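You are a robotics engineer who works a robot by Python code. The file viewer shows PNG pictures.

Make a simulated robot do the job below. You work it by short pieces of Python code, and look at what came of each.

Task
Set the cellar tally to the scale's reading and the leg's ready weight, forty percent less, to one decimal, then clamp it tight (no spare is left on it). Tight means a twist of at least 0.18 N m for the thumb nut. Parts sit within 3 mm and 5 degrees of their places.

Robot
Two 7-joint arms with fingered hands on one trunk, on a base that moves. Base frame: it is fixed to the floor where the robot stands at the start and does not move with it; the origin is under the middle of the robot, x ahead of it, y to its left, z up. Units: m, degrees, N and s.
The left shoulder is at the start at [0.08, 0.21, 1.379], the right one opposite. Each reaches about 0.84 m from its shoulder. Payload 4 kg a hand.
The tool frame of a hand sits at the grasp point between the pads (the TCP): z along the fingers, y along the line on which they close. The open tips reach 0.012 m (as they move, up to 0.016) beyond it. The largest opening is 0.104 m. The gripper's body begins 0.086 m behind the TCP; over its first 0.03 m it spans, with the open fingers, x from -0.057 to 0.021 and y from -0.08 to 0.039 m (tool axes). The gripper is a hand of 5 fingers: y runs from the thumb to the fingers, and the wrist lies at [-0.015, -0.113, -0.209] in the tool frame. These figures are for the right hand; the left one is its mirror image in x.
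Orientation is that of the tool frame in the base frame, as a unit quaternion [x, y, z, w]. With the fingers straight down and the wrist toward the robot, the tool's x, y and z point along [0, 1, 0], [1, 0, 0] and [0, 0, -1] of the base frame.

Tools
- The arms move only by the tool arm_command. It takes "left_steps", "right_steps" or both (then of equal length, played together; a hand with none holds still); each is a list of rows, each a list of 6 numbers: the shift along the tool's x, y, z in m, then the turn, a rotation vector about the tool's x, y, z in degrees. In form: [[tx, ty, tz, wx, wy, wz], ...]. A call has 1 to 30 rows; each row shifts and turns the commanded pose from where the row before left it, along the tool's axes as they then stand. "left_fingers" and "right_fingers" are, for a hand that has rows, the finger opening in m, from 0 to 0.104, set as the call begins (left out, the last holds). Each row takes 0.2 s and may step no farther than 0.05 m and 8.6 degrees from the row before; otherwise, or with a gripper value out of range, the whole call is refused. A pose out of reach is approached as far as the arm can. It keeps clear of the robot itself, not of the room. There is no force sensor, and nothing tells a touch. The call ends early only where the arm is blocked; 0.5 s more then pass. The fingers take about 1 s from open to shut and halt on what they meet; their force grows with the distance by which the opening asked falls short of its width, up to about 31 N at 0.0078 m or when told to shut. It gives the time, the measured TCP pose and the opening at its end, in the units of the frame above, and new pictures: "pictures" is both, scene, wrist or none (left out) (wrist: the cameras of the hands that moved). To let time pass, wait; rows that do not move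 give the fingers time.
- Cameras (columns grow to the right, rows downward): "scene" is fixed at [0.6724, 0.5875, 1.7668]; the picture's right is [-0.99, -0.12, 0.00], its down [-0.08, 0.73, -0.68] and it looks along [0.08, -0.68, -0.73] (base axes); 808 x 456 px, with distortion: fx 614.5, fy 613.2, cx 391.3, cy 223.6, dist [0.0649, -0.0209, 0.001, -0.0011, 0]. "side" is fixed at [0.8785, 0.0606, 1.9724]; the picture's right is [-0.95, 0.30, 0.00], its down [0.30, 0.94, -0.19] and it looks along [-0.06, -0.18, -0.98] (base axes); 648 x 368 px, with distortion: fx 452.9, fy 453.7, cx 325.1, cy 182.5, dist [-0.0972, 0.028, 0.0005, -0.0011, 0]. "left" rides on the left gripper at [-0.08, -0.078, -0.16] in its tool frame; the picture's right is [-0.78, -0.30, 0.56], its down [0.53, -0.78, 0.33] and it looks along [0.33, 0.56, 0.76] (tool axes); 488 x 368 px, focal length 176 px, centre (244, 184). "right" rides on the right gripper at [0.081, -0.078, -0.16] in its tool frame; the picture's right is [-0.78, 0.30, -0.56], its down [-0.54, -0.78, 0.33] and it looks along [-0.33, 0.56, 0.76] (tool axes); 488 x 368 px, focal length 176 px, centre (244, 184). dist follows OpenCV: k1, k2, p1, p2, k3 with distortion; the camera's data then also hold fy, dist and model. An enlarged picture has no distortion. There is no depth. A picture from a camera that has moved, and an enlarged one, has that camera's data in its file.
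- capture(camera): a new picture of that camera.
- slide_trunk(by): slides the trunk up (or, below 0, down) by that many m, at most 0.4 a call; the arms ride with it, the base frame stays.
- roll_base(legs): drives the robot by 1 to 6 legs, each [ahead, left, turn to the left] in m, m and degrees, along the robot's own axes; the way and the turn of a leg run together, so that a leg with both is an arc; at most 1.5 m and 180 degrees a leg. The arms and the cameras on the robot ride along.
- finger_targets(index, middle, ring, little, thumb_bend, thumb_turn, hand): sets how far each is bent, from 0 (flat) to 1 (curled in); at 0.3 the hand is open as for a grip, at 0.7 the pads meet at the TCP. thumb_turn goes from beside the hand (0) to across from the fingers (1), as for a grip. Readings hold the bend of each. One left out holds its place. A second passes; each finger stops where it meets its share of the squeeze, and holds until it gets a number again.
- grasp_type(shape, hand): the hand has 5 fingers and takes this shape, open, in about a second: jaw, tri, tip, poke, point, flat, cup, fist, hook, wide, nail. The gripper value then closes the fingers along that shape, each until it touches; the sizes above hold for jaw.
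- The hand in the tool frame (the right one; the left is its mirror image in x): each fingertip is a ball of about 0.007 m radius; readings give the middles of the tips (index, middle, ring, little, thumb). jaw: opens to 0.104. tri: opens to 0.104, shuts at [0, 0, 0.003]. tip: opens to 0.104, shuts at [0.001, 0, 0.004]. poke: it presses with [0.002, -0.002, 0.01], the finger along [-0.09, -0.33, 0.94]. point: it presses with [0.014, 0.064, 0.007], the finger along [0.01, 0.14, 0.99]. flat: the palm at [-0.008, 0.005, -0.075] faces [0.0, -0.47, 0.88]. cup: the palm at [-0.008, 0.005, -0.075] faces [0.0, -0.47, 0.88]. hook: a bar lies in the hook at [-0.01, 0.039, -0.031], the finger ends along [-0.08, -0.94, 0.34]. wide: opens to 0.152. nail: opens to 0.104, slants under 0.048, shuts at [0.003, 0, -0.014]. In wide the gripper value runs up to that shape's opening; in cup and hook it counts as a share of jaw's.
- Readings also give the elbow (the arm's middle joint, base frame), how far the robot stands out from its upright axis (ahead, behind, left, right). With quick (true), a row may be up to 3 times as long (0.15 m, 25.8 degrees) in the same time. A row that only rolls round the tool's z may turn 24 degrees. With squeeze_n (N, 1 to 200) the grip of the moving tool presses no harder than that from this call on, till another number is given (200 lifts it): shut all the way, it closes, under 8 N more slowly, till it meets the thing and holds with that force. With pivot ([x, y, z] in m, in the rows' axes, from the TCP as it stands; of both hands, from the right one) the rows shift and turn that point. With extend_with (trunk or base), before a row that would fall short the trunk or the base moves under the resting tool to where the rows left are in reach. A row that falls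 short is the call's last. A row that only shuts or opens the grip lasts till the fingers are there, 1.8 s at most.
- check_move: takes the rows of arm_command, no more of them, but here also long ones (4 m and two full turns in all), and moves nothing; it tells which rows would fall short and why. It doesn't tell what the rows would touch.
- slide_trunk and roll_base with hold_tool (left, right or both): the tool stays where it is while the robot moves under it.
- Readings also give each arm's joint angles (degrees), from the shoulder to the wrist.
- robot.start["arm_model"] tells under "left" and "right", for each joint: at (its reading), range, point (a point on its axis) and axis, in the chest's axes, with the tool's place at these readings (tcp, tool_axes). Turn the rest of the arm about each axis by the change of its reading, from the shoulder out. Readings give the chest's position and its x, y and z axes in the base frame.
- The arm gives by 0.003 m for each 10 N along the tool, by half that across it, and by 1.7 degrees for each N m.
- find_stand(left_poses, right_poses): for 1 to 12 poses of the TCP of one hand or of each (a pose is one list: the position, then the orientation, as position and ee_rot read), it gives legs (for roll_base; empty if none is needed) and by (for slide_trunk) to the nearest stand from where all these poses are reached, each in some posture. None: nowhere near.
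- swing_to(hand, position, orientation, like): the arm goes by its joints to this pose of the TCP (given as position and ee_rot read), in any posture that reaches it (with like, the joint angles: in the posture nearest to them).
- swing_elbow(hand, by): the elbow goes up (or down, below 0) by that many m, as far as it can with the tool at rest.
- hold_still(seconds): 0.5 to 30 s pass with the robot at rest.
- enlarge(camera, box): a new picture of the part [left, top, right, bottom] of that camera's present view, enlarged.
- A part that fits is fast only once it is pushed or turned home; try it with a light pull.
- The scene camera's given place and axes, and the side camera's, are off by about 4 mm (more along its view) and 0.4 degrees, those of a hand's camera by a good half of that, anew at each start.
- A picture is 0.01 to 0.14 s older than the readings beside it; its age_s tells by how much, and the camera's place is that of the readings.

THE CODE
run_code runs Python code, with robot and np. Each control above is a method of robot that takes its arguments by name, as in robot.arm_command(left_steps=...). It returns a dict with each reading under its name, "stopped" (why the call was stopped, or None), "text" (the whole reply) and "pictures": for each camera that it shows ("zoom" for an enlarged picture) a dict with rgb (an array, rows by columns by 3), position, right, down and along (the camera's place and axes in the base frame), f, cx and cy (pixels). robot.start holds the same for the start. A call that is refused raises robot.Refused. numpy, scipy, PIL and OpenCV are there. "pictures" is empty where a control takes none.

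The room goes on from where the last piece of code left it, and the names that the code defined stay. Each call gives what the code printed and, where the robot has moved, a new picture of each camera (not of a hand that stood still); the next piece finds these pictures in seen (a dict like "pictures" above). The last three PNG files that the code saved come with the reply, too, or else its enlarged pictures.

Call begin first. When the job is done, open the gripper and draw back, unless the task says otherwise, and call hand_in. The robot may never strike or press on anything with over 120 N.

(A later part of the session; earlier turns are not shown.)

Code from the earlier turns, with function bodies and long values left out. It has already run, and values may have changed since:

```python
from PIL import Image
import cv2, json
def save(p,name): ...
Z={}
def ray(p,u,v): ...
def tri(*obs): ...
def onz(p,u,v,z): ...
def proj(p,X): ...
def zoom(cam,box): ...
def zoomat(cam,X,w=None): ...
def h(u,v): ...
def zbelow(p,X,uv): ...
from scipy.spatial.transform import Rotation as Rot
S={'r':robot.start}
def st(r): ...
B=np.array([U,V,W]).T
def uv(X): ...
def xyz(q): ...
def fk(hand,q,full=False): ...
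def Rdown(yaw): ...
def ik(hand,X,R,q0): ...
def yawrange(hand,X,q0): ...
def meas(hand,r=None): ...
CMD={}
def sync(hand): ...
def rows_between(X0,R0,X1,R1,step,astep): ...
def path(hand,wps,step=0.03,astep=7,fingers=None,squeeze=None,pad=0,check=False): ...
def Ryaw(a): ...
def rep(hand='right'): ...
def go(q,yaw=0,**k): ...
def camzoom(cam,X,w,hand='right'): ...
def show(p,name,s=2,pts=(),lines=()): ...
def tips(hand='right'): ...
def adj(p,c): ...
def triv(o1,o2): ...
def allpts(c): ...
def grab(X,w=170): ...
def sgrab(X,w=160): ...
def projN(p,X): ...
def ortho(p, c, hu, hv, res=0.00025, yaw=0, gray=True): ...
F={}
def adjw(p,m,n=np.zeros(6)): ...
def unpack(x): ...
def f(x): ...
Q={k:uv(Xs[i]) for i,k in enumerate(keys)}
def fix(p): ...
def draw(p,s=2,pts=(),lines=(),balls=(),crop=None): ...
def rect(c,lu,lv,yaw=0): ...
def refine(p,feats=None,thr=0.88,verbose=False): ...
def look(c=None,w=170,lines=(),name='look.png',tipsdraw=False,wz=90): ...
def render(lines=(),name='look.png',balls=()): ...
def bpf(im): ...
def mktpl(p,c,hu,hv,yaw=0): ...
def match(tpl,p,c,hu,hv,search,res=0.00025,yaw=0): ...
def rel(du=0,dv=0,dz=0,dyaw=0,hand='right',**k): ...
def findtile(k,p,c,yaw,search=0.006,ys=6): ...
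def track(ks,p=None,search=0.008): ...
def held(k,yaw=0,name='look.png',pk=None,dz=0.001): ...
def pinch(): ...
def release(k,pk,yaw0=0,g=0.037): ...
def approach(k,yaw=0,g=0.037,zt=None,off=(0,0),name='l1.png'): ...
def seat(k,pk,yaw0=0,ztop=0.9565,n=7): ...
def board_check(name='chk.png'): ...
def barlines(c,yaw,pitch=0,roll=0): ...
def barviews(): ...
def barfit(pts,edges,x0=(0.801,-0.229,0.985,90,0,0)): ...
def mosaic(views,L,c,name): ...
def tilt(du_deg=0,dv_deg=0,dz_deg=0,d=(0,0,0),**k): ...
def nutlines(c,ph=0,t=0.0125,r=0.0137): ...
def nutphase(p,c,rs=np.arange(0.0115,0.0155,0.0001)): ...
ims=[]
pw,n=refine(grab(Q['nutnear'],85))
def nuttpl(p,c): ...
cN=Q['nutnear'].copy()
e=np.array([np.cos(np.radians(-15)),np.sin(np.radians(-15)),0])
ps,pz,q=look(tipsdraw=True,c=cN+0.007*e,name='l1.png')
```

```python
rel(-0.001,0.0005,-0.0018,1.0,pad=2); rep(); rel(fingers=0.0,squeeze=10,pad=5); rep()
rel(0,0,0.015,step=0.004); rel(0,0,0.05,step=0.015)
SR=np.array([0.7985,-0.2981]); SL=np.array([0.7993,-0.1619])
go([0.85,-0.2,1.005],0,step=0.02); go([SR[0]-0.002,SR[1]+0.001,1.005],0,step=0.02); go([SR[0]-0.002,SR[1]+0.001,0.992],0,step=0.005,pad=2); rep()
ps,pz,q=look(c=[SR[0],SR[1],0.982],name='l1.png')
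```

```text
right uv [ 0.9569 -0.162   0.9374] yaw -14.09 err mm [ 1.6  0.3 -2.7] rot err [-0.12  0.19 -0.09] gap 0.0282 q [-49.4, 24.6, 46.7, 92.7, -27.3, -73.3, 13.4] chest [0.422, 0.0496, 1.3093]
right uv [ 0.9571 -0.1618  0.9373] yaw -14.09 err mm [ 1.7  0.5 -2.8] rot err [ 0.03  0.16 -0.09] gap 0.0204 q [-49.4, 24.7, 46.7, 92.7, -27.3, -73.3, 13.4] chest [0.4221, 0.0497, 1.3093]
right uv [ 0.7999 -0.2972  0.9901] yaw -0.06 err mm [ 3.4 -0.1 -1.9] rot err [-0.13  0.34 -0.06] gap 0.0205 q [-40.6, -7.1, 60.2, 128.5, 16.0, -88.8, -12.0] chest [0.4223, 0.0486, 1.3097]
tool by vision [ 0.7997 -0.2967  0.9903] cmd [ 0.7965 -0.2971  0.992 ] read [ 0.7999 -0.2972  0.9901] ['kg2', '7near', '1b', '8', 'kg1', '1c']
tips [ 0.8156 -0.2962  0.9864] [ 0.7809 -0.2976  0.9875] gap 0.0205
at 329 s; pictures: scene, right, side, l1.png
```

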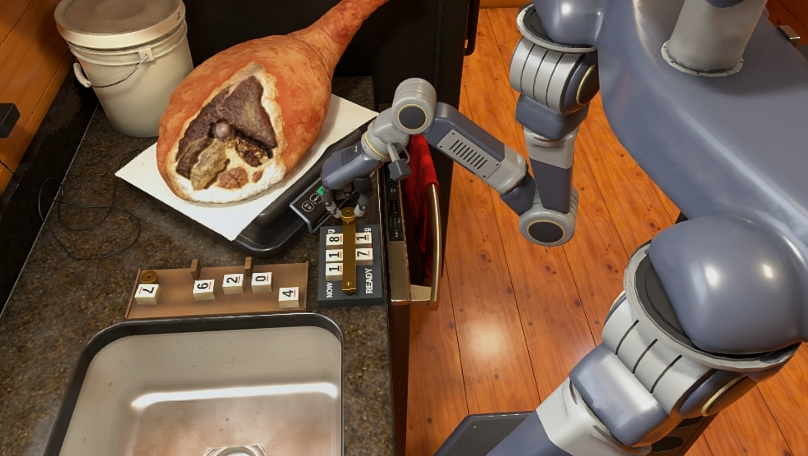

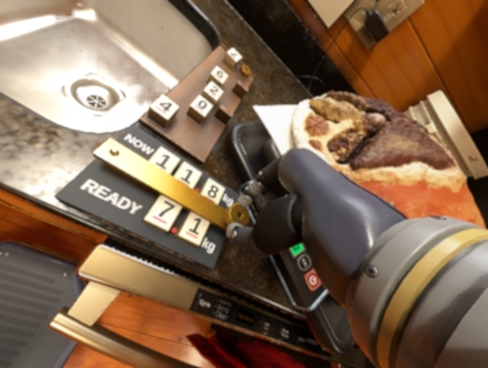

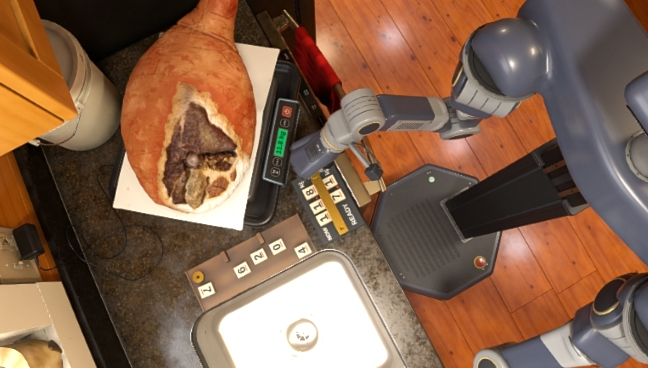

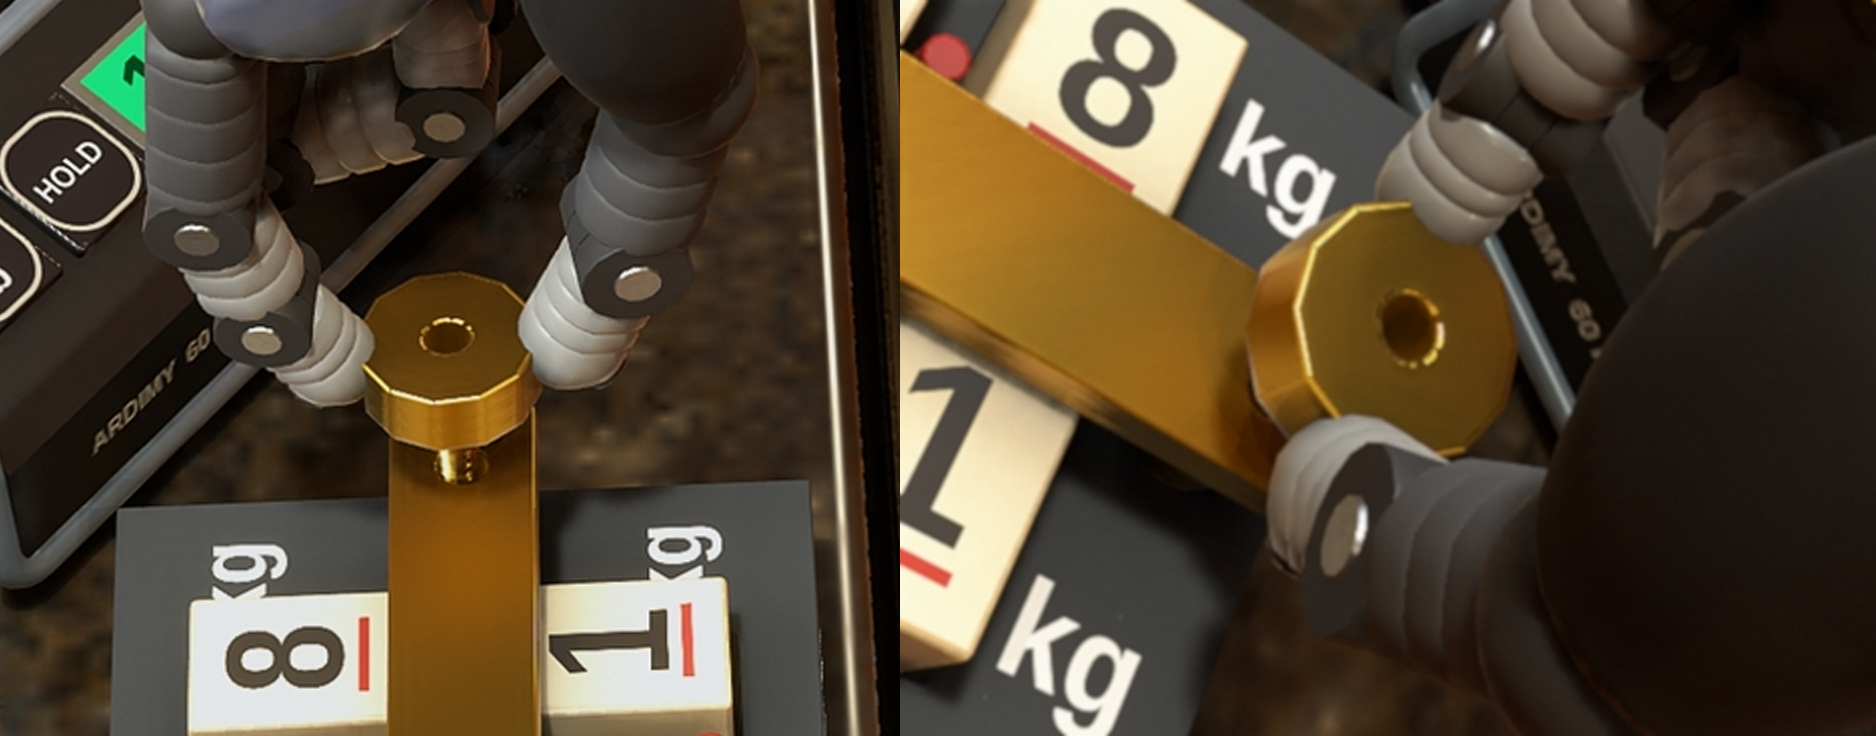

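```python
yy,xx=np.mgrid[-60:61,-60:61]; rr=np.hypot(xx,yy)*0.1
HT=(np.where(rr<3.2,0,1.0)+0.4*np.exp(-((rr-3.7)/0.35)**2)).astype(np.float32); HT=cv2.GaussianBlur(HT,(0,0),2)
def findhole(p,c,search=0.004):
    im=ortho(p,c,0.006+search,0.006+search,res=0.0001,gray=False)[...,0].astype(np.float32); im=cv2.GaussianBlur(np.log(im+20),(0,0),1.5)
    M=cv2.matchTemplate(im,HT,cv2.TM_CCOEFF_NORMED); i,j=np.unravel_index(np.argmax(M),M.shape)
    return np.array(c)-np.array([i-(M.shape[0]-1)/2,j-(M.shape[1]-1)/2,0])*0.0001,float(M[i,j])
def findphase(views,c):
    ph=np.arange(0,30,0.5); sc_=np.zeros(len(ph))
    for p in views:
        im=ortho(p,c,0.016,0.016,res=0.0001,gray=False).astype(np.float32).sum(-1); im=cv2.GaussianBlur(np.log(im+40),(0,0),1.5)
        gu=-cv2.Sobel(im,cv2.CV_32F,0,1); gv=-cv2.Sobel(im,cv2.CV_32F,1,0)
        I,J=np.mgrid[-160:161,-160:161]; du,dv=-I*0.1,-J*0.1; R_=np.hypot(du,dv); m=(R_>12.0)&(R_<14.0)
        ga=np.arctan2(gv,gu)[m]; g=np.minimum(np.hypot(gu,gv)[m],1.0); pa=np.arctan2(dv,du)[m]
        ok=np.abs(np.cos(ga-pa))>np.cos(np.radians(22))
        z=np.sum((g[ok]**2)*np.exp(12j*ga[ok])); sc_+=np.real(z*np.exp(-12j*np.radians(ph)))
    return ph[np.argmax(sc_)]   # direction of a flat's normal, mod 30
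def nutpose(c,name='l1.png',views=None,quiet=False):
    c=np.array(c,float)
    if views is None:
        ps=fix(sgrab(c,135)); pw=grab(c+[-0.01,0.03,-0.02],190); q,n=refine(pw); pz=fix(grab(c,82))
        for k in ['position','right','down','along','tool']: pz[k]=q[k]
    else: ps,pz=views
    for it in range(3):
        c1,s1=findhole(ps,c); c2,s2=findhole(pz,c)
        X,e_=tri((ps,*proj(ps,xyz(c1))),(pz,*proj(pz,xyz(c2)))); c=uv(X)
    ph=findphase([ps,pz],c); S['nut']=(c,ph); S['nv']=(ps,pz)
    Xt,Rt=pz['tool']
    if not quiet: print('nut top',c,'miss',round(e_[0]*2000,2),'sc',round(s1,2),round(s2,2),'flat',ph,'in tool mm',(Rt.T@(xyz(c)-Xt)*1000).round(1),'toSR',((SR-c[:2])*1000).round(1),'toSL',((SL-c[:2])*1000).round(1))
    L=nutlines(c,ph+15,0.0105,0.0134)
    Image.fromarray(np.hstack([draw(ps,2,lines=L,crop=(xyz(c),640,560)),draw(pz,2,lines=L,crop=(xyz(c),640,560))])).save(name)
    return c,ph
nutpose([0.7995,-0.298,0.9905])
```

```text
nut top [ 0.7986 -0.2967  0.99  ] miss 0.17 sc 0.73 0.84 flat 5.5 in tool mm [-0.  -1.1  0.4] toSR [-0.1 -1.4] toSL [  0.7 134.8]
at 329 s; pictures: l1.png
```

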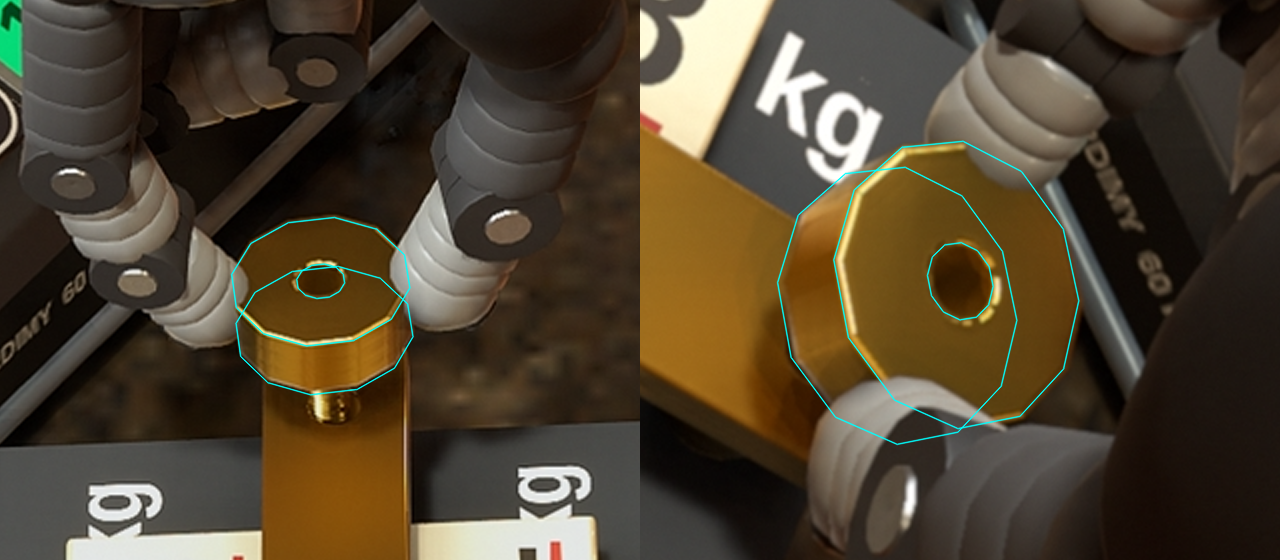

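```python
def centre_nut(Sx,n=6,tol=0.00035,g=0.55):
    for it in range(n):
        c,ph=S['nut']; d=Sx-c[:2]
        if np.abs(d).max()<tol: break
        rel(g*d[0],g*d[1],0,pad=2); nutpose(c)
rel(-0.0001,-0.001,-0.008,step=0.002,pad=2); nutpose([SR[0],SR[1],0.982]); centre_nut(SR)
for i in range(3):
    rel(0,0,-0.0015,pad=2); rep(); nutpose(S['nut'][0]-[0,0,0.001],name=f'l{i+1}.png')
```

```text
nut top [ 0.7977 -0.2975  0.9813] miss 0.06 sc 0.72 0.82 flat 3.0 in tool mm [ 0.5 -1.5 -0.7] toSR [ 0.8 -0.6] toSL [  1.6 135.6]
nut top [ 0.7977 -0.2982  0.9819] miss 0.0 sc 0.72 0.83 flat 3.5 in tool mm [ 0.6 -0.3 -1.2] toSR [0.8 0.1] toSL [  1.6 136.3]
nut top [ 0.7984 -0.2983  0.9816] miss 0.17 sc 0.72 0.82 flat 3.5 in tool mm [0.7 0.  0.1] toSR [0.1 0.2] toSL [  0.9 136.4]
right uv [ 0.8006 -0.2993  0.9808] yaw -0.06 err mm [ 3.4 -0.9 -1.7] rot err [-0.13  0.34 -0.06] gap 0.0202 q [-42.8, -10.2, 60.9, 127.3, 17.3, -85.6, -9.9] chest [0.4221, 0.0484, 1.3096]
nut top [ 0.799  -0.2982  0.9804] miss 0.0 sc 0.75 0.82 flat 4.0 in tool mm [ 1.7 -1.7  0. ] toSR [-0.5  0.1] toSL [  0.3 136.3]
right uv [ 0.7989 -0.2991  0.9779] yaw -0.06 err mm [ 1.6 -0.7 -3.1] rot err [-0.13  0.34 -0.06] gap 0.0206 q [-42.7, -10.7, 60.5, 127.2, 17.4, -85.0, -9.5] chest [0.422, 0.0482, 1.3096]
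nut top [ 0.7987 -0.2983  0.9792] miss 0.0 sc 0.7 0.82 flat 4.0 in tool mm [ 0.6  0.6 -1.6] toSR [-0.2  0.2] toSL [  0.6 136.4]
right uv [ 0.8006 -0.2985  0.9776] yaw -0.13 err mm [ 3.3 -0.1 -1.9] rot err [-0.13  0.34 -0.13] gap 0.0206 q [-42.7, -10.6, 60.5, 127.0, 17.3, -84.9, -9.5] chest [0.4212, 0.0476, 1.3091]
nut top [ 0.7986 -0.2984  0.9791] miss 0.06 sc 0.7 0.82 flat 4.0 in tool mm [ 0.6 -2.2 -1.5] toSR [-0.1  0.3] toSL [  0.7 136.5]
at 334 s; pictures: scene, right, side, l1.png, l2.png, l3.png
```

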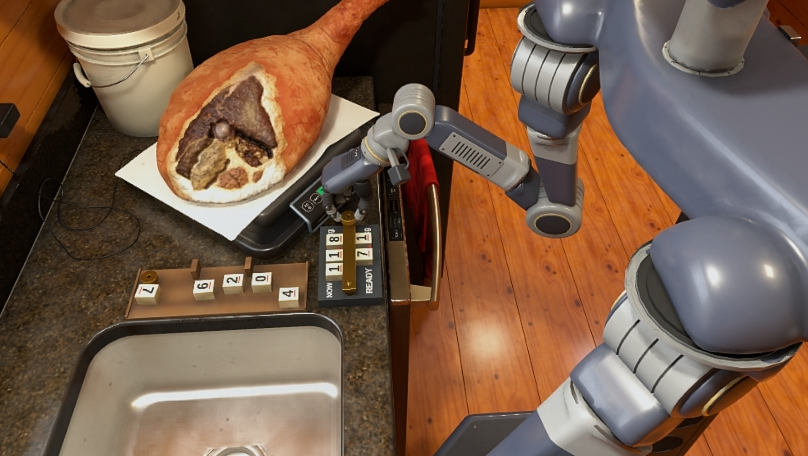

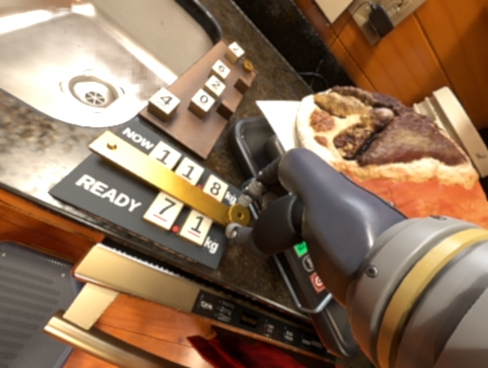

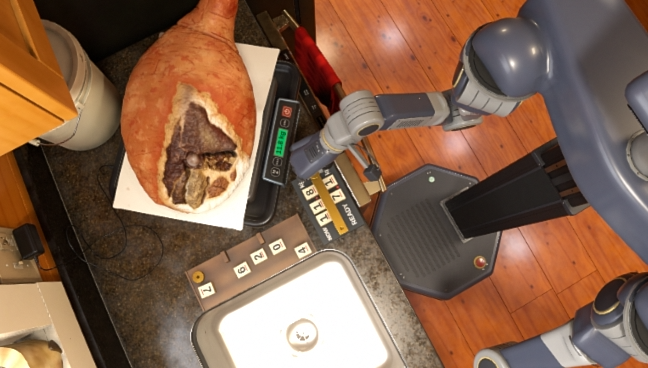

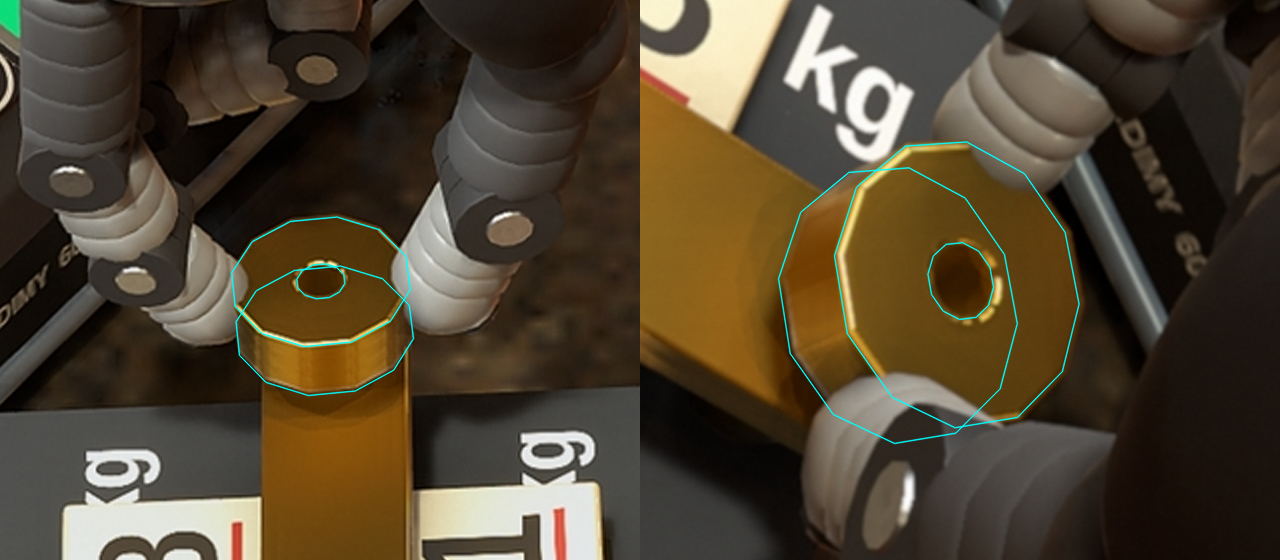

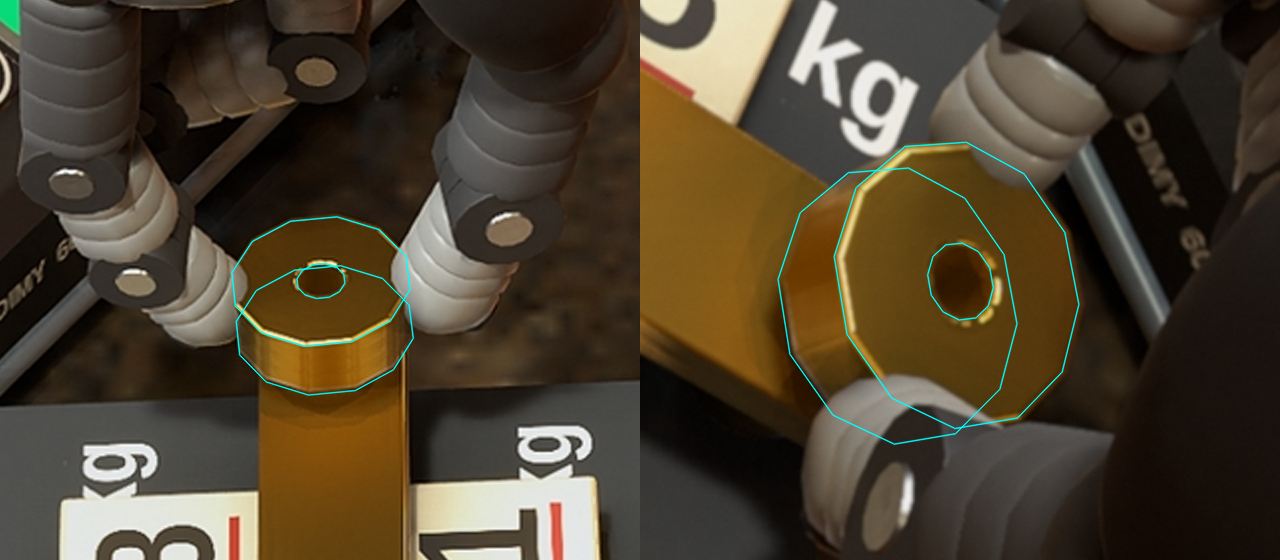

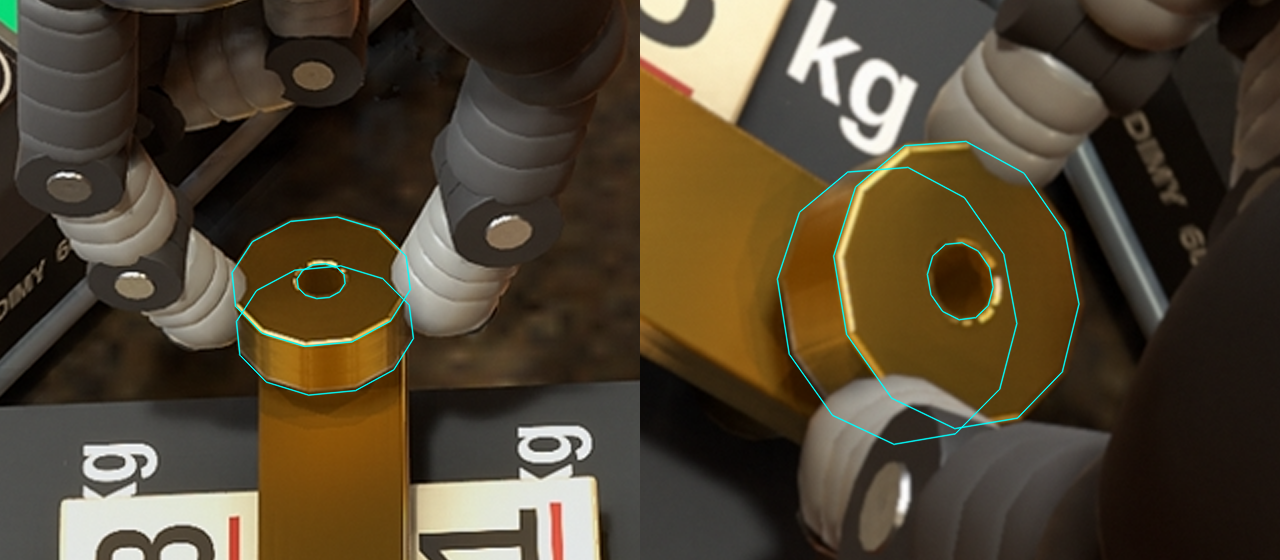

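```python
NOFF=np.array([0.0007,-0.001,0])
def cmdyaw(hand='right'):
    R=CMD[hand][1]; return np.degrees(np.arctan2(R[1,1],R[0,1]))-10.2
def twist(da,dz=0,astep=5,pad=1,**k):
    X,R=CMD['right']; c=X+R@NOFF; n=int(np.ceil(abs(da)/astep)); wps=[]
    for i in range(1,n+1):
        Ri=Rot.from_euler('z',da*i/n,degrees=True).as_matrix()@R; wps.append((c-Ri@NOFF+[0,0,dz*i/n],Ri))
    return path('right',wps,astep=astep+0.1,pad=pad,**k)
for i in range(2):
    twist(-30,-0.0002,astep=4); rep(); print(S['r']['right_fingertips'][0],S['r']['right_fingertips'][4]); nutpose(S['nut'][0],name=f'l{i+1}.png')
```

```text
right uv [ 0.7992 -0.2998  0.9784] yaw -29.83 err mm [ 2.4 -1.  -0.9] rot err [-0.26  0.01  0.17] gap 0.0207 q [-43.4, -10.2, 45.3, 128.4, -11.0, -88.7, 27.9] chest [0.4215, 0.0486, 1.3087]
[0.0005, 0.0159, 0.0039] [0.0005, -0.019, 0.0026]
nut top [ 0.7986 -0.2982  0.9792] miss 0.24 sc 0.75 0.74 flat 7.0 in tool mm [ 1.8 -1.3 -1.7] toSR [-0.1  0.1] toSL [  0.7 136.3]
right uv [ 0.7987 -0.2999  0.9783] yaw -59.85 err mm [ 2.5 -1.  -0.8] rot err [-0.11 -0.02  0.15] gap 0.0207 q [-45.7, 0.9, 39.3, 121.9, -35.3, -102.9, 52.2] chest [0.4221, 0.0496, 1.3085]
[0.0005, 0.0159, 0.0039] [-0.0002, -0.0177, 0.0029]
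nut top [ 0.7987 -0.2979  0.9796] miss 0.0 sc 0.43 0.89 flat 6.5 in tool mm [ 1.4 -0.3 -1.9] toSR [-0.2 -0.2] toSL [  0.6 136. ]
at 338 s; pictures: scene, right, side, l1.png, l2.png
```

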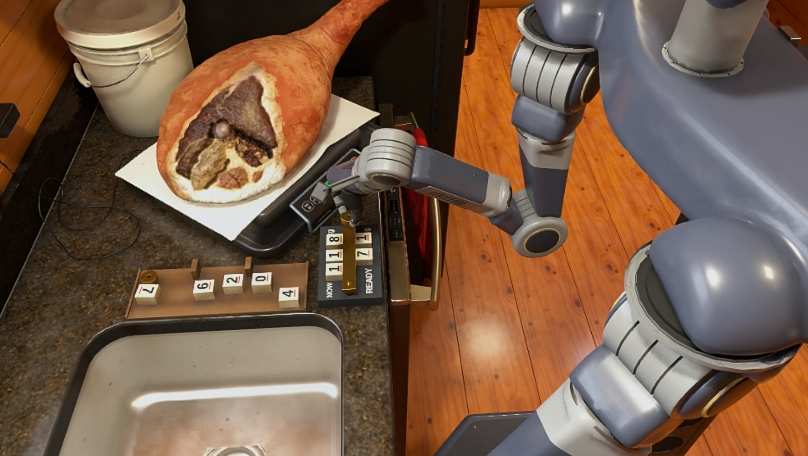

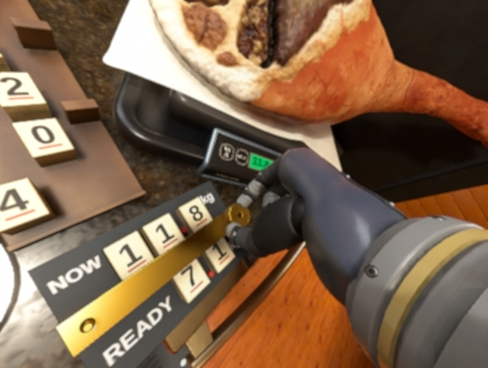

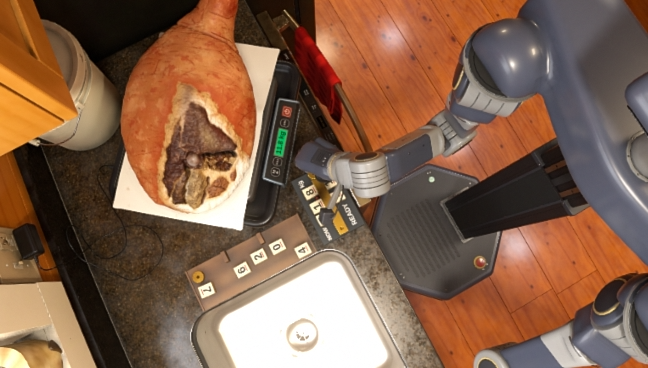

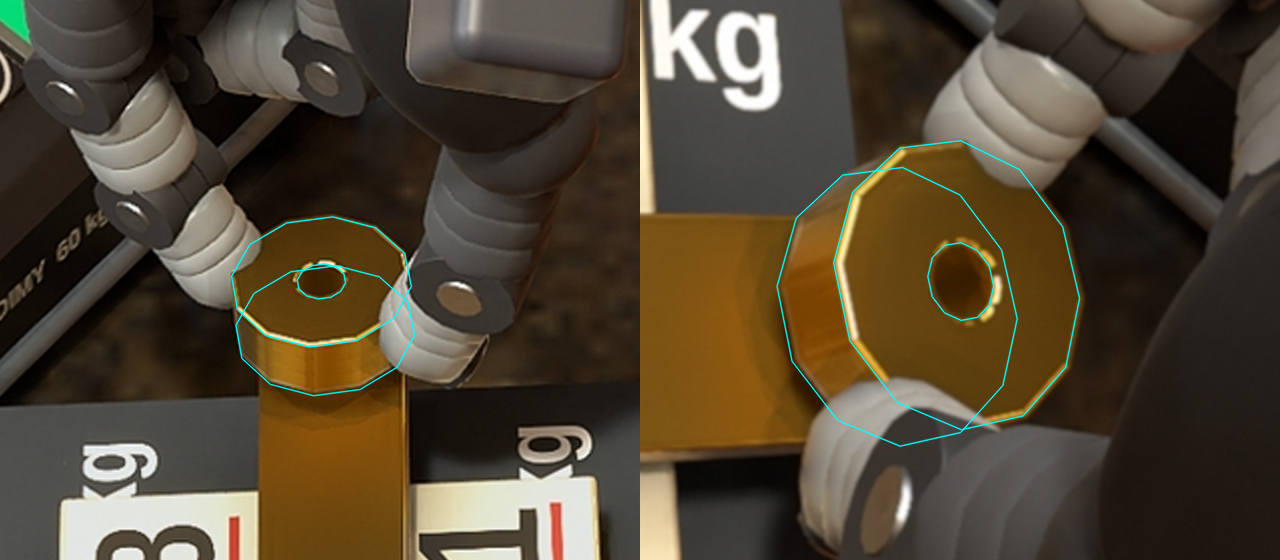

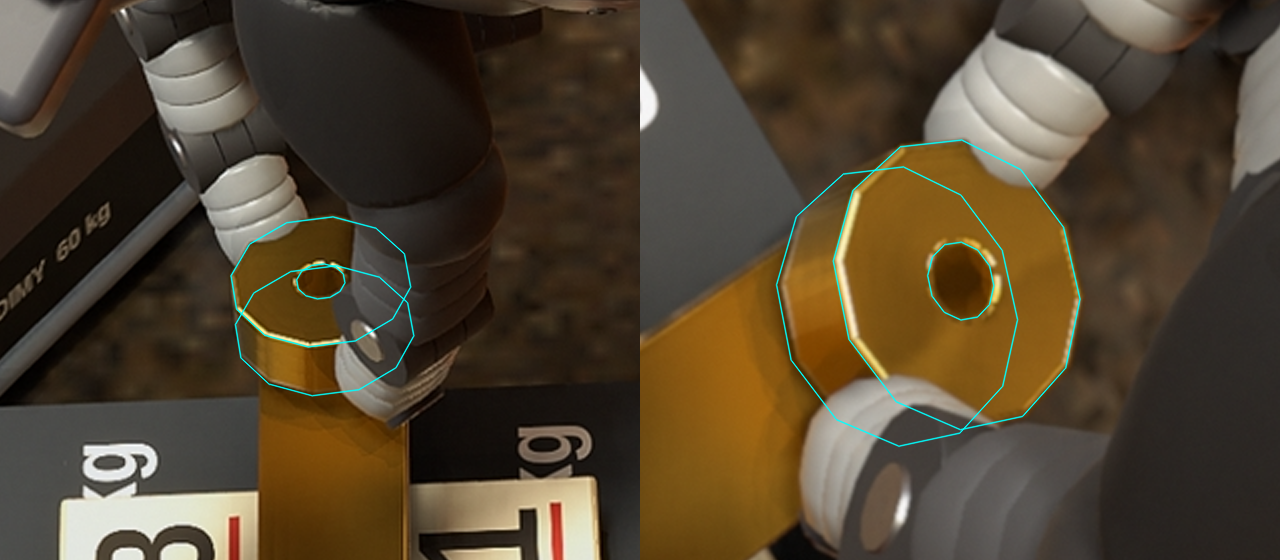

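```python
X,R=CMD['right']; print(path('right',[(X,Ryaw(-120))],check=True))
twist(-45,-0.0003,astep=4); rep()
def wristnut(c):
    q,n=refine(grab(np.array(c)+[-0.01,0.03,-0.02],220)); pz=fix(grab(c,82))
    for k in ['position','right','down','along','tool']: pz[k]=q[k]
    c1,s1=findhole(pz,c); Xt,Rt=pz['tool']; print('wrist-only nut',c1,round(s1,2),'tool',uv(Xt),'in tool',(Rt.T@(xyz(c1)-Xt)*1000).round(1),q.get('used')); return pz
a_=wristnut([SR[0],SR[1],0.979])
rel(0,0,0.0045,step=0.0015,pad=2); rep(); b_=wristnut([SR[0],SR[1],0.979]); print(S['r']['right_fingertips'][0],S['r']['right_fingertips'][4])
rel(0,0,-0.004,step=0.0015,pad=2); rep(); c_=wristnut([SR[0],SR[1],0.979])
Image.fromarray(np.hstack([a_['rgb'],b_['rgb'],c_['rgb']])).save('l1.png')
```

```text
every row is in reach
right fingertips at the last pose, as now bent (base frame): [[0.835, -0.169, 0.974], [0.833, -0.149, 1.036], [0.818, -0.141, 1.043], [0.807, -0.136, 1.049], [0.845, -0.137, 0.975]]
right uv [ 0.7978 -0.2982  0.9782] yaw -105.13 err mm [ 2.4  0.3 -0.6] rot err [-0.06  0.25 -0.13] gap 0.0206 q [-51.8, 24.3, 53.4, 104.7, -63.5, -115.4, 76.4] chest [0.4229, 0.0498, 1.3093]
wrist-only nut [ 0.7992 -0.2982  0.979 ] 0.46 tool [ 0.7982 -0.2986  0.9773] in tool [ 0.8 -0.6 -1.7] ['1b', 'kg1']
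right uv [ 0.7986 -0.2994  0.9795] yaw -105.01 err mm [ 3.3 -0.9 -3.8] rot err [-0.06  0.25 -0.01] gap 0.0203 q [-55.6, 27.0, 59.1, 104.8, -66.6, -112.8, 74.7] chest [0.4233, 0.0493, 1.3094]
wrist-only nut [ 0.7992 -0.2981  0.979 ] 0.46 tool [ 0.7974 -0.2979  0.9793] in tool [ 1.8 -0.3  0.3] ['1b', 'kg1']
[0.0005, 0.0159, 0.0039] [0.0, -0.0185, 0.0026]
right uv [ 0.7984 -0.2999  0.9794] yaw -104.79 err mm [ 3.  -1.5  0.1] rot err [-0.06  0.25  0.21] gap 0.0188 q [-58.8, 29.4, 64.1, 105.0, -69.2, -109.9, 73.5] chest [0.4224, 0.0498, 1.3092]
wrist-only nut [ 0.7992 -0.2981  0.979 ] 0.44 tool [ 0.7981 -0.299   0.979 ] in tool [ 0.9 -1.2 -0. ] ['1b', 'kg1']
at 343 s; pictures: scene, right, side, l1.png
```

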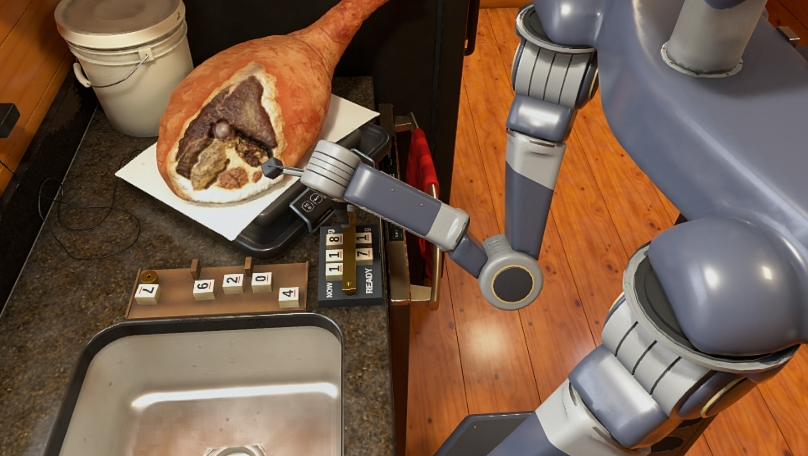

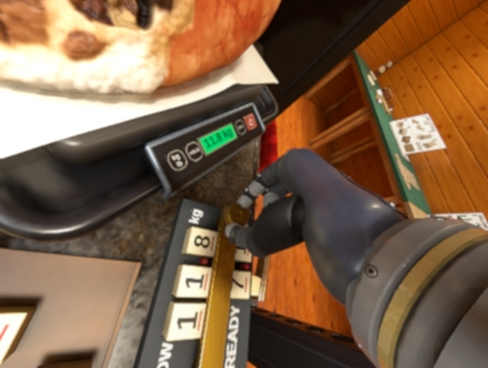

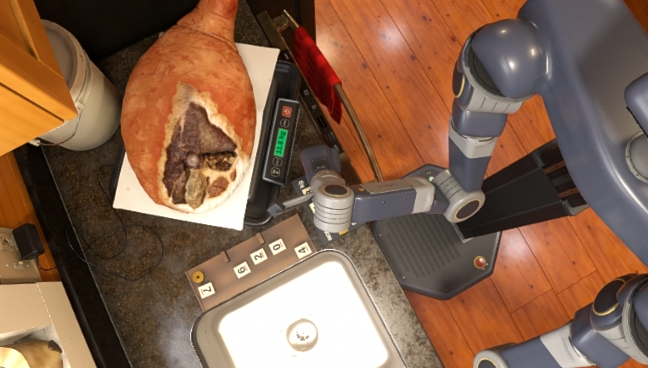

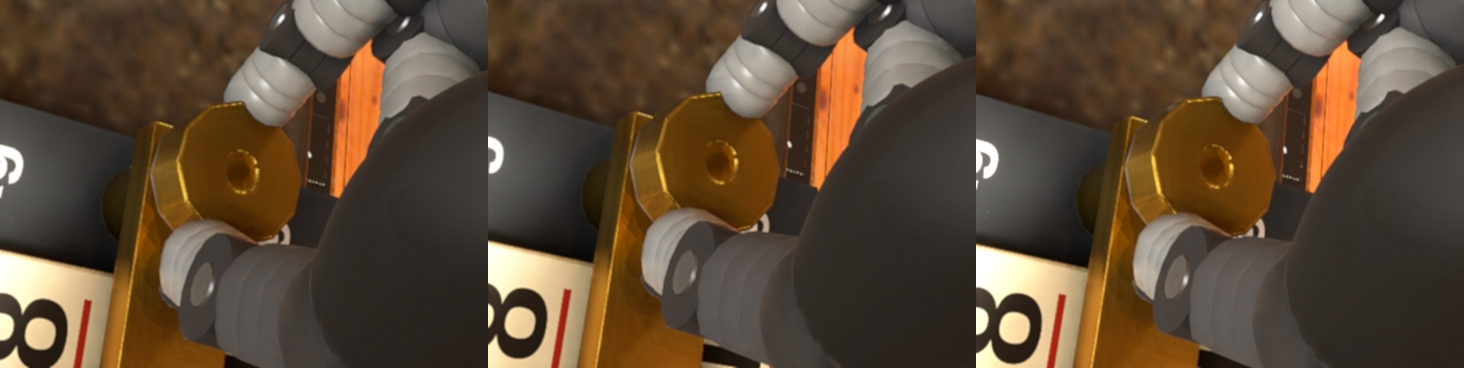

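```python
def boardshift(p=None):
    p=p or fix(sgrab([0.79,-0.23,0.94],150)); o=[]
    for k in ['NO','W','RE','DY','kg1','kg2']:
        f_=F[k]; c,s_=match(f_['tpl'],p,f_['c'],f_['hu'],f_['hv'],0.006)
        if s_>0.8: o.append(f"{k}{((c-f_['c'])[:2]*1000).round(1)}")
    return ' '.join(o)
def wind(to): twist(to-cmdyaw(),0,astep=8,pad=0)
rel(fingers=0.034,pad=3); wind(0); rel(pad=1); nutpose([SR[0],SR[1],0.979],name='l1.png'); print(boardshift()); rep()
for i in range(2):
    wind(45); rel(fingers=0.0,squeeze=10,pad=4); twist(-150,-0.0003,astep=6,pad=1); rep(); rel(fingers=0.034,pad=3); wind(0); rel(pad=1); nutpose(S['nut'][0],name=f'l{i+2}.png'); print(boardshift())
```

```text
nut top [ 0.7986 -0.2984  0.9789] miss 0.0 sc 0.71 0.83 flat 20.5 in tool mm [-1.  -1.6 -2.3] toSR [-0.1  0.3] toSL [  0.7 136.5]
NO[-0.  0.] W[-0.  0.] RE[-0.  0.] DY[-0.   0.1]
right uv [ 0.8001 -0.2988  0.9771] yaw -0.06 err mm [ 2.8 -0.4 -2.2] rot err [-0.16  0.01 -0.06] gap 0.034 q [-69.5, -38.1, 71.3, 126.9, 27.3, -72.8, 16.8] chest [0.4213, 0.0481, 1.3102]
right uv [ 0.797  -0.2989  0.9787] yaw -105.02 err mm [ 1.6 -0.4 -0.3] rot err [ 0.16  0.2  -0.01] gap 0.0201 q [-64.4, 38.3, 76.4, 104.8, -77.0, -101.0, 70.7] chest [0.4211, 0.0499, 1.3091]
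nut top [ 0.7987 -0.2984  0.9784] miss 0.0 sc 0.73 0.83 flat 4.0 in tool mm [ 4.2  0.3 -0.1] toSR [-0.2  0.3] toSL [  0.6 136.5]
NO[-0.  0.] W[-0.  0.] RE[-0.  0.] DY[-0.   0.1]
right uv [ 0.7952 -0.2983  0.978 ] yaw -104.9 err mm [-0.1  0.1 -0.7] rot err [0.  0.  0.1] gap 0.0206 q [-67.5, 55.5, 92.1, 105.2, -90.4, -83.1, 69.1] chest [0.4215, 0.0504, 1.3098]
nut top [ 0.7995 -0.2993  0.9773] miss 0.87 sc 0.72 0.84 flat 3.0 in tool mm [ 2.   1.  -0.6] toSR [-1.   1.2] toSL [ -0.2 137.4]
NO[-0.1 -0.2] W[ 0.  -0.2] RE[-0.  -0.7] DY[ 0.2 -0.7]
at 380 s; pictures: scene, right, side, l1.png, l2.png, l3.png
```

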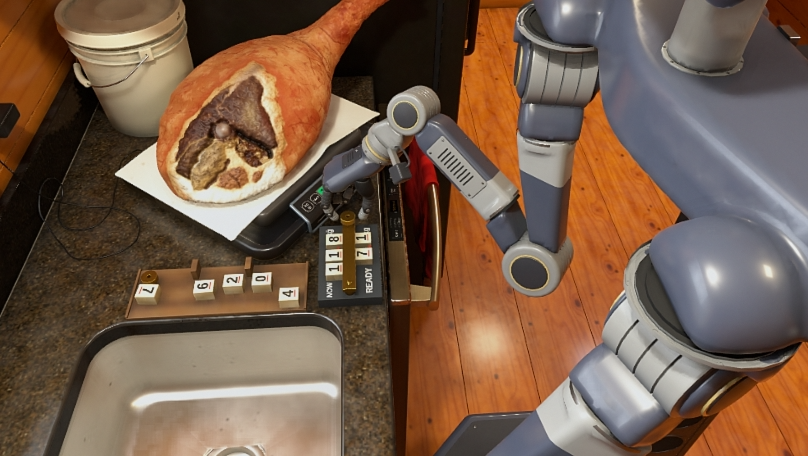

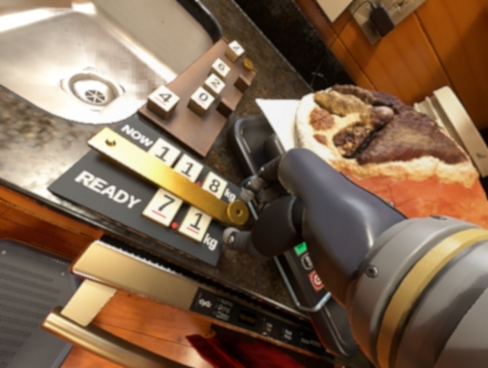

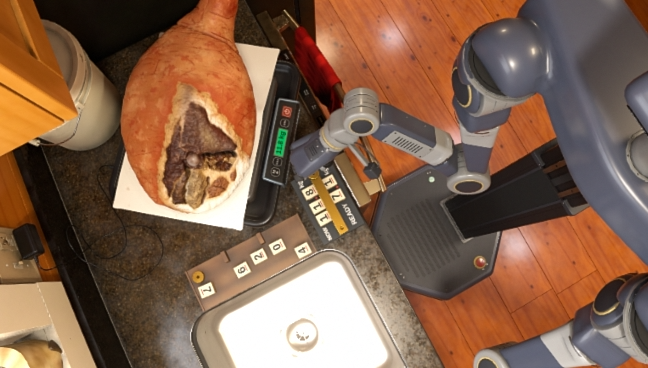

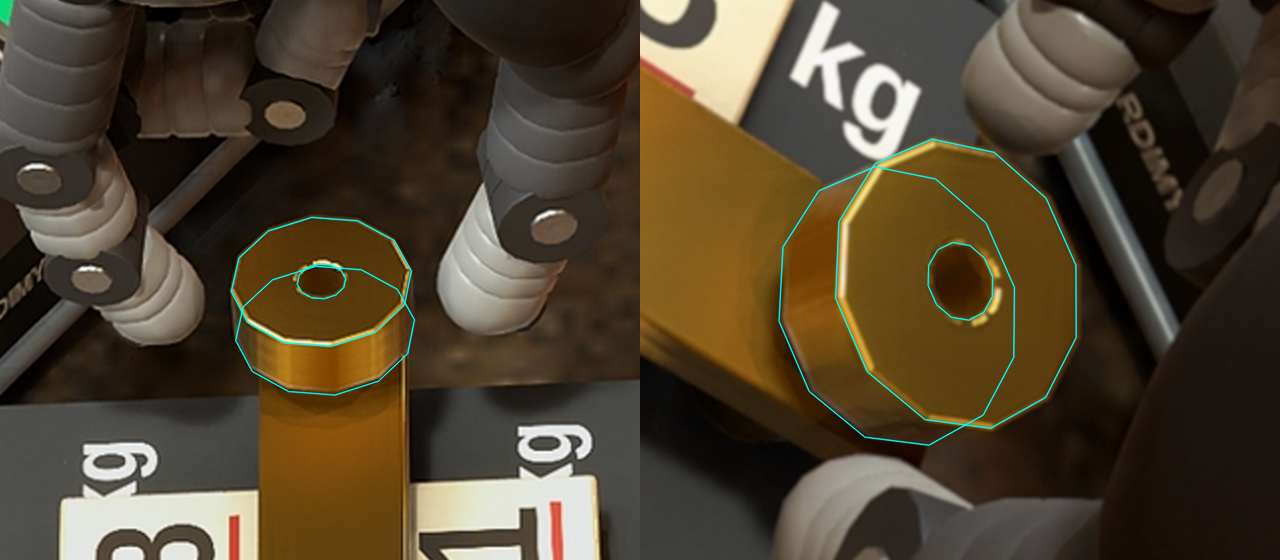

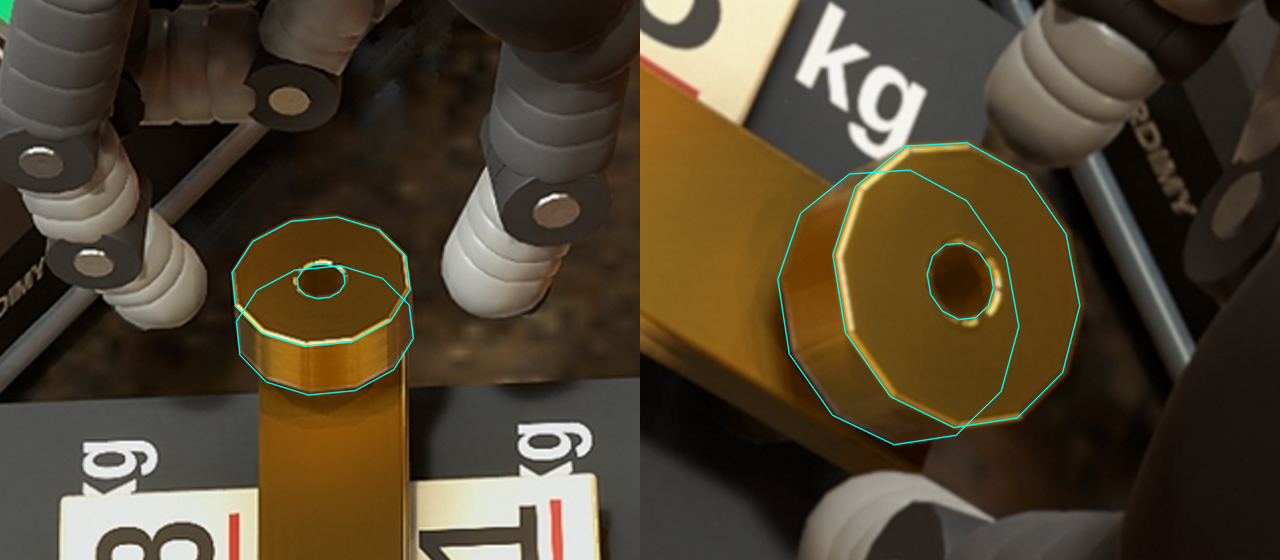

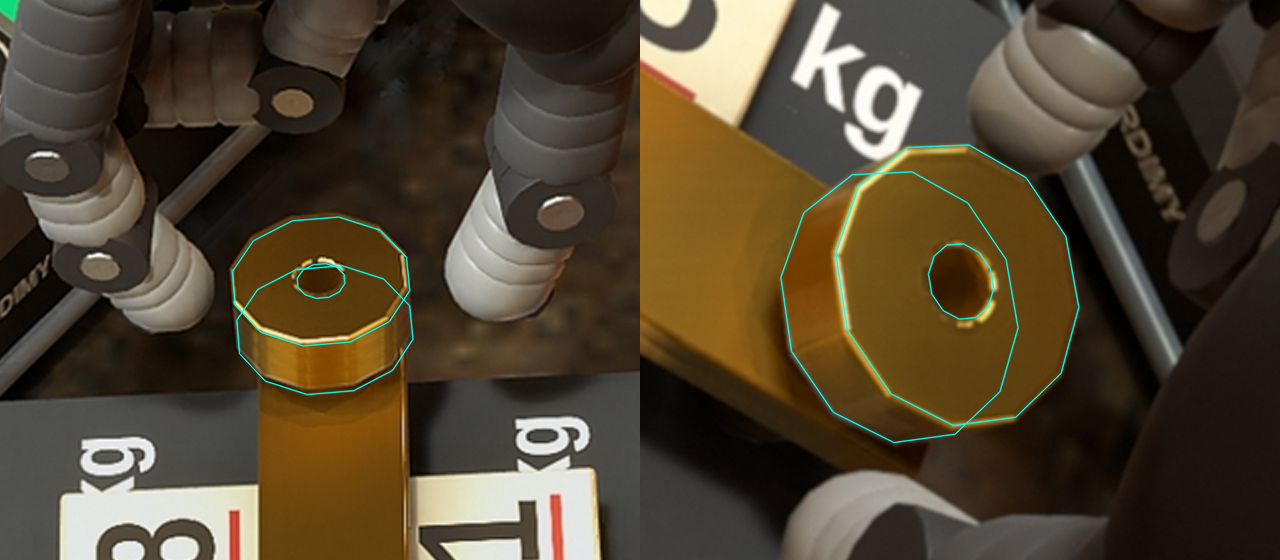

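```python
rel(0,0,0.04,step=0.01,pad=1); rep(); print(uv(S['r']['right_elbow']))
r=st(robot.swing_elbow(hand='right',by=-0.06)); rep(); print(uv(r['right_elbow'])); print(r['text'][-300:])
```

```text
right uv [ 0.7982 -0.3017  1.0183] yaw 0.1 err mm [ 0.9 -3.3 -0.4] rot err [-0.18 -0.15  0.1 ] gap 0.0344 q [-76.0, -16.1, 93.6, 131.0, 23.3, -92.8, -2.6] chest [0.422, 0.0487, 1.31]
[ 0.4665 -0.3123  1.0215]
right uv [ 0.7983 -0.3018  1.018 ] yaw 0.1 err mm [ 1.  -3.4 -0.7] rot err [-0.1  -0.23  0.1 ] gap 0.0344 q [-77.9, -10.8, 98.0, 130.9, 20.6, -94.7, -7.7] chest [0.422, 0.0486, 1.3101]
[ 0.4759 -0.2861  1.0125]
, approached as far as the arm can: row 1
trunk travel left (down, up): [-0.684, 0.156]
robot x, y, heading: [0.4168, 0.0476, 10.5]
stands out: [0.424, 0.27, 0.6, 0.339]
chest position: [0.422, 0.0486, 1.3101]
chest axes: [[0.9828, 0.1849, -0.0017], [-0.1849, 0.9828, -0.0009], [0.0015, 0.0012, 1.0]]
at 382 s; pictures: scene, right, side
```

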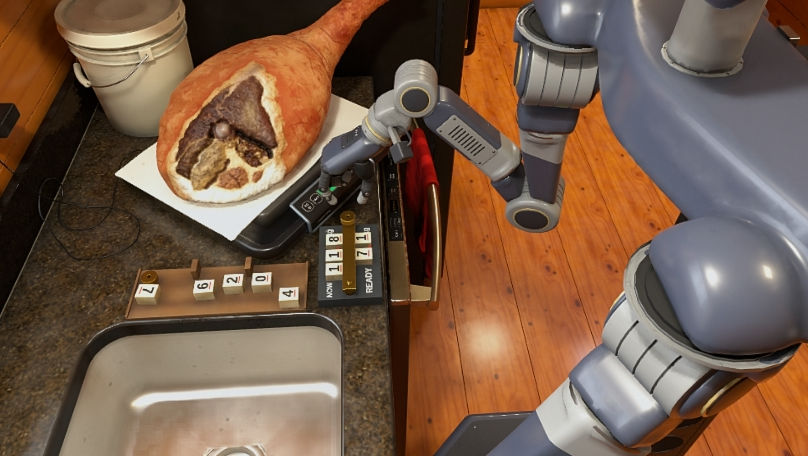

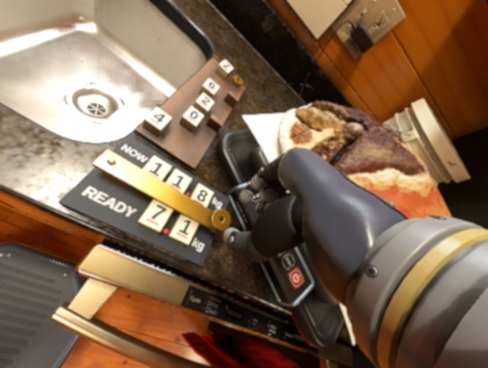

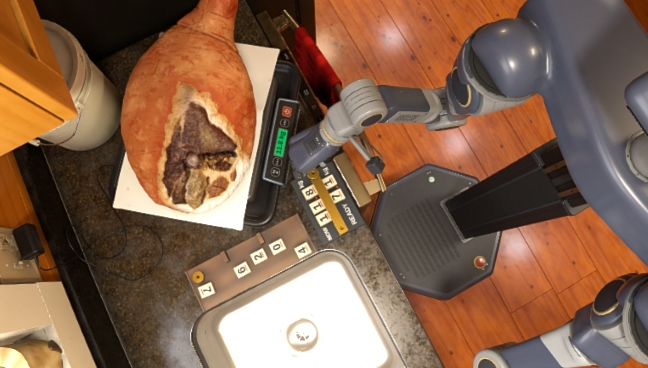

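```python
go([0.85,-0.19,1.09],0,pad=1); X,R=CMD['right']
r=st(robot.swing_to(hand='right',position=[float(x) for x in meas('right')[0]],orientation=[float(x) for x in Rot.from_matrix(R).as_quat()],like=[10,25,-15,122,5,-108,8])); rep(); print(uv(r['right_elbow']))
sync('right'); CMD['right']=(CMD['right'][0],Ryaw(0)@np.eye(3)) if False else (CMD['right'][0],R)
cF=Q['nutfar'].copy()
print(path('right',[(xyz([1.05,-0.19,1.02]),Ryaw(-15)),(xyz(cF+[0,0,0.03]),Ryaw(-15)),(xyz(cF),Ryaw(-15))],check=True))
go([1.05,-0.19,1.02],0,fingers=0.031); go(cF+[0,0,0.05],0,pad=2); rep()
ps,pz,q=look(tipsdraw=True,c=cF+[0,0,0.01],name='l1.png',wz=110)
```

```text
right uv [ 0.8281 -0.2402  1.057 ] yaw 0.35 err mm [-21.9 -50.2 -33. ] rot err [0.34 0.13 0.35] gap 0.0344 q [68.3, 32.9, -72.6, 130.6, 24.2, -99.4, 25.5] chest [0.4221, 0.049, 1.3089]
[ 0.5444 -0.3891  1.0555]
every row is in reach
right fingertips at the last pose, as now bent (base frame): [[1.181, -0.015, 0.934], [1.153, -0.021, 0.985], [1.148, -0.037, 0.994], [1.146, -0.048, 1.0], [1.133, -0.01, 0.935]]
right uv [ 1.1363 -0.2178  0.9878] yaw -0.22 err mm [-0.7 -0.1 -0.4] rot err [ 0.16 -0.01 -0.22] gap 0.031 q [20.4, 61.8, -54.1, 49.6, 33.1, -59.9, 21.3] chest [0.4237, 0.0492, 1.3084]
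tool by vision [ 1.1364 -0.2177  0.9878] cmd [ 1.137  -0.2177  0.9882] read [ 1.1363 -0.2178  0.9878] ['7far']
tips [ 1.1598 -0.2175  0.9834] [ 1.1119 -0.2177  0.9843] gap 0.031
at 393 s; pictures: scene, right, side, l1.png
```

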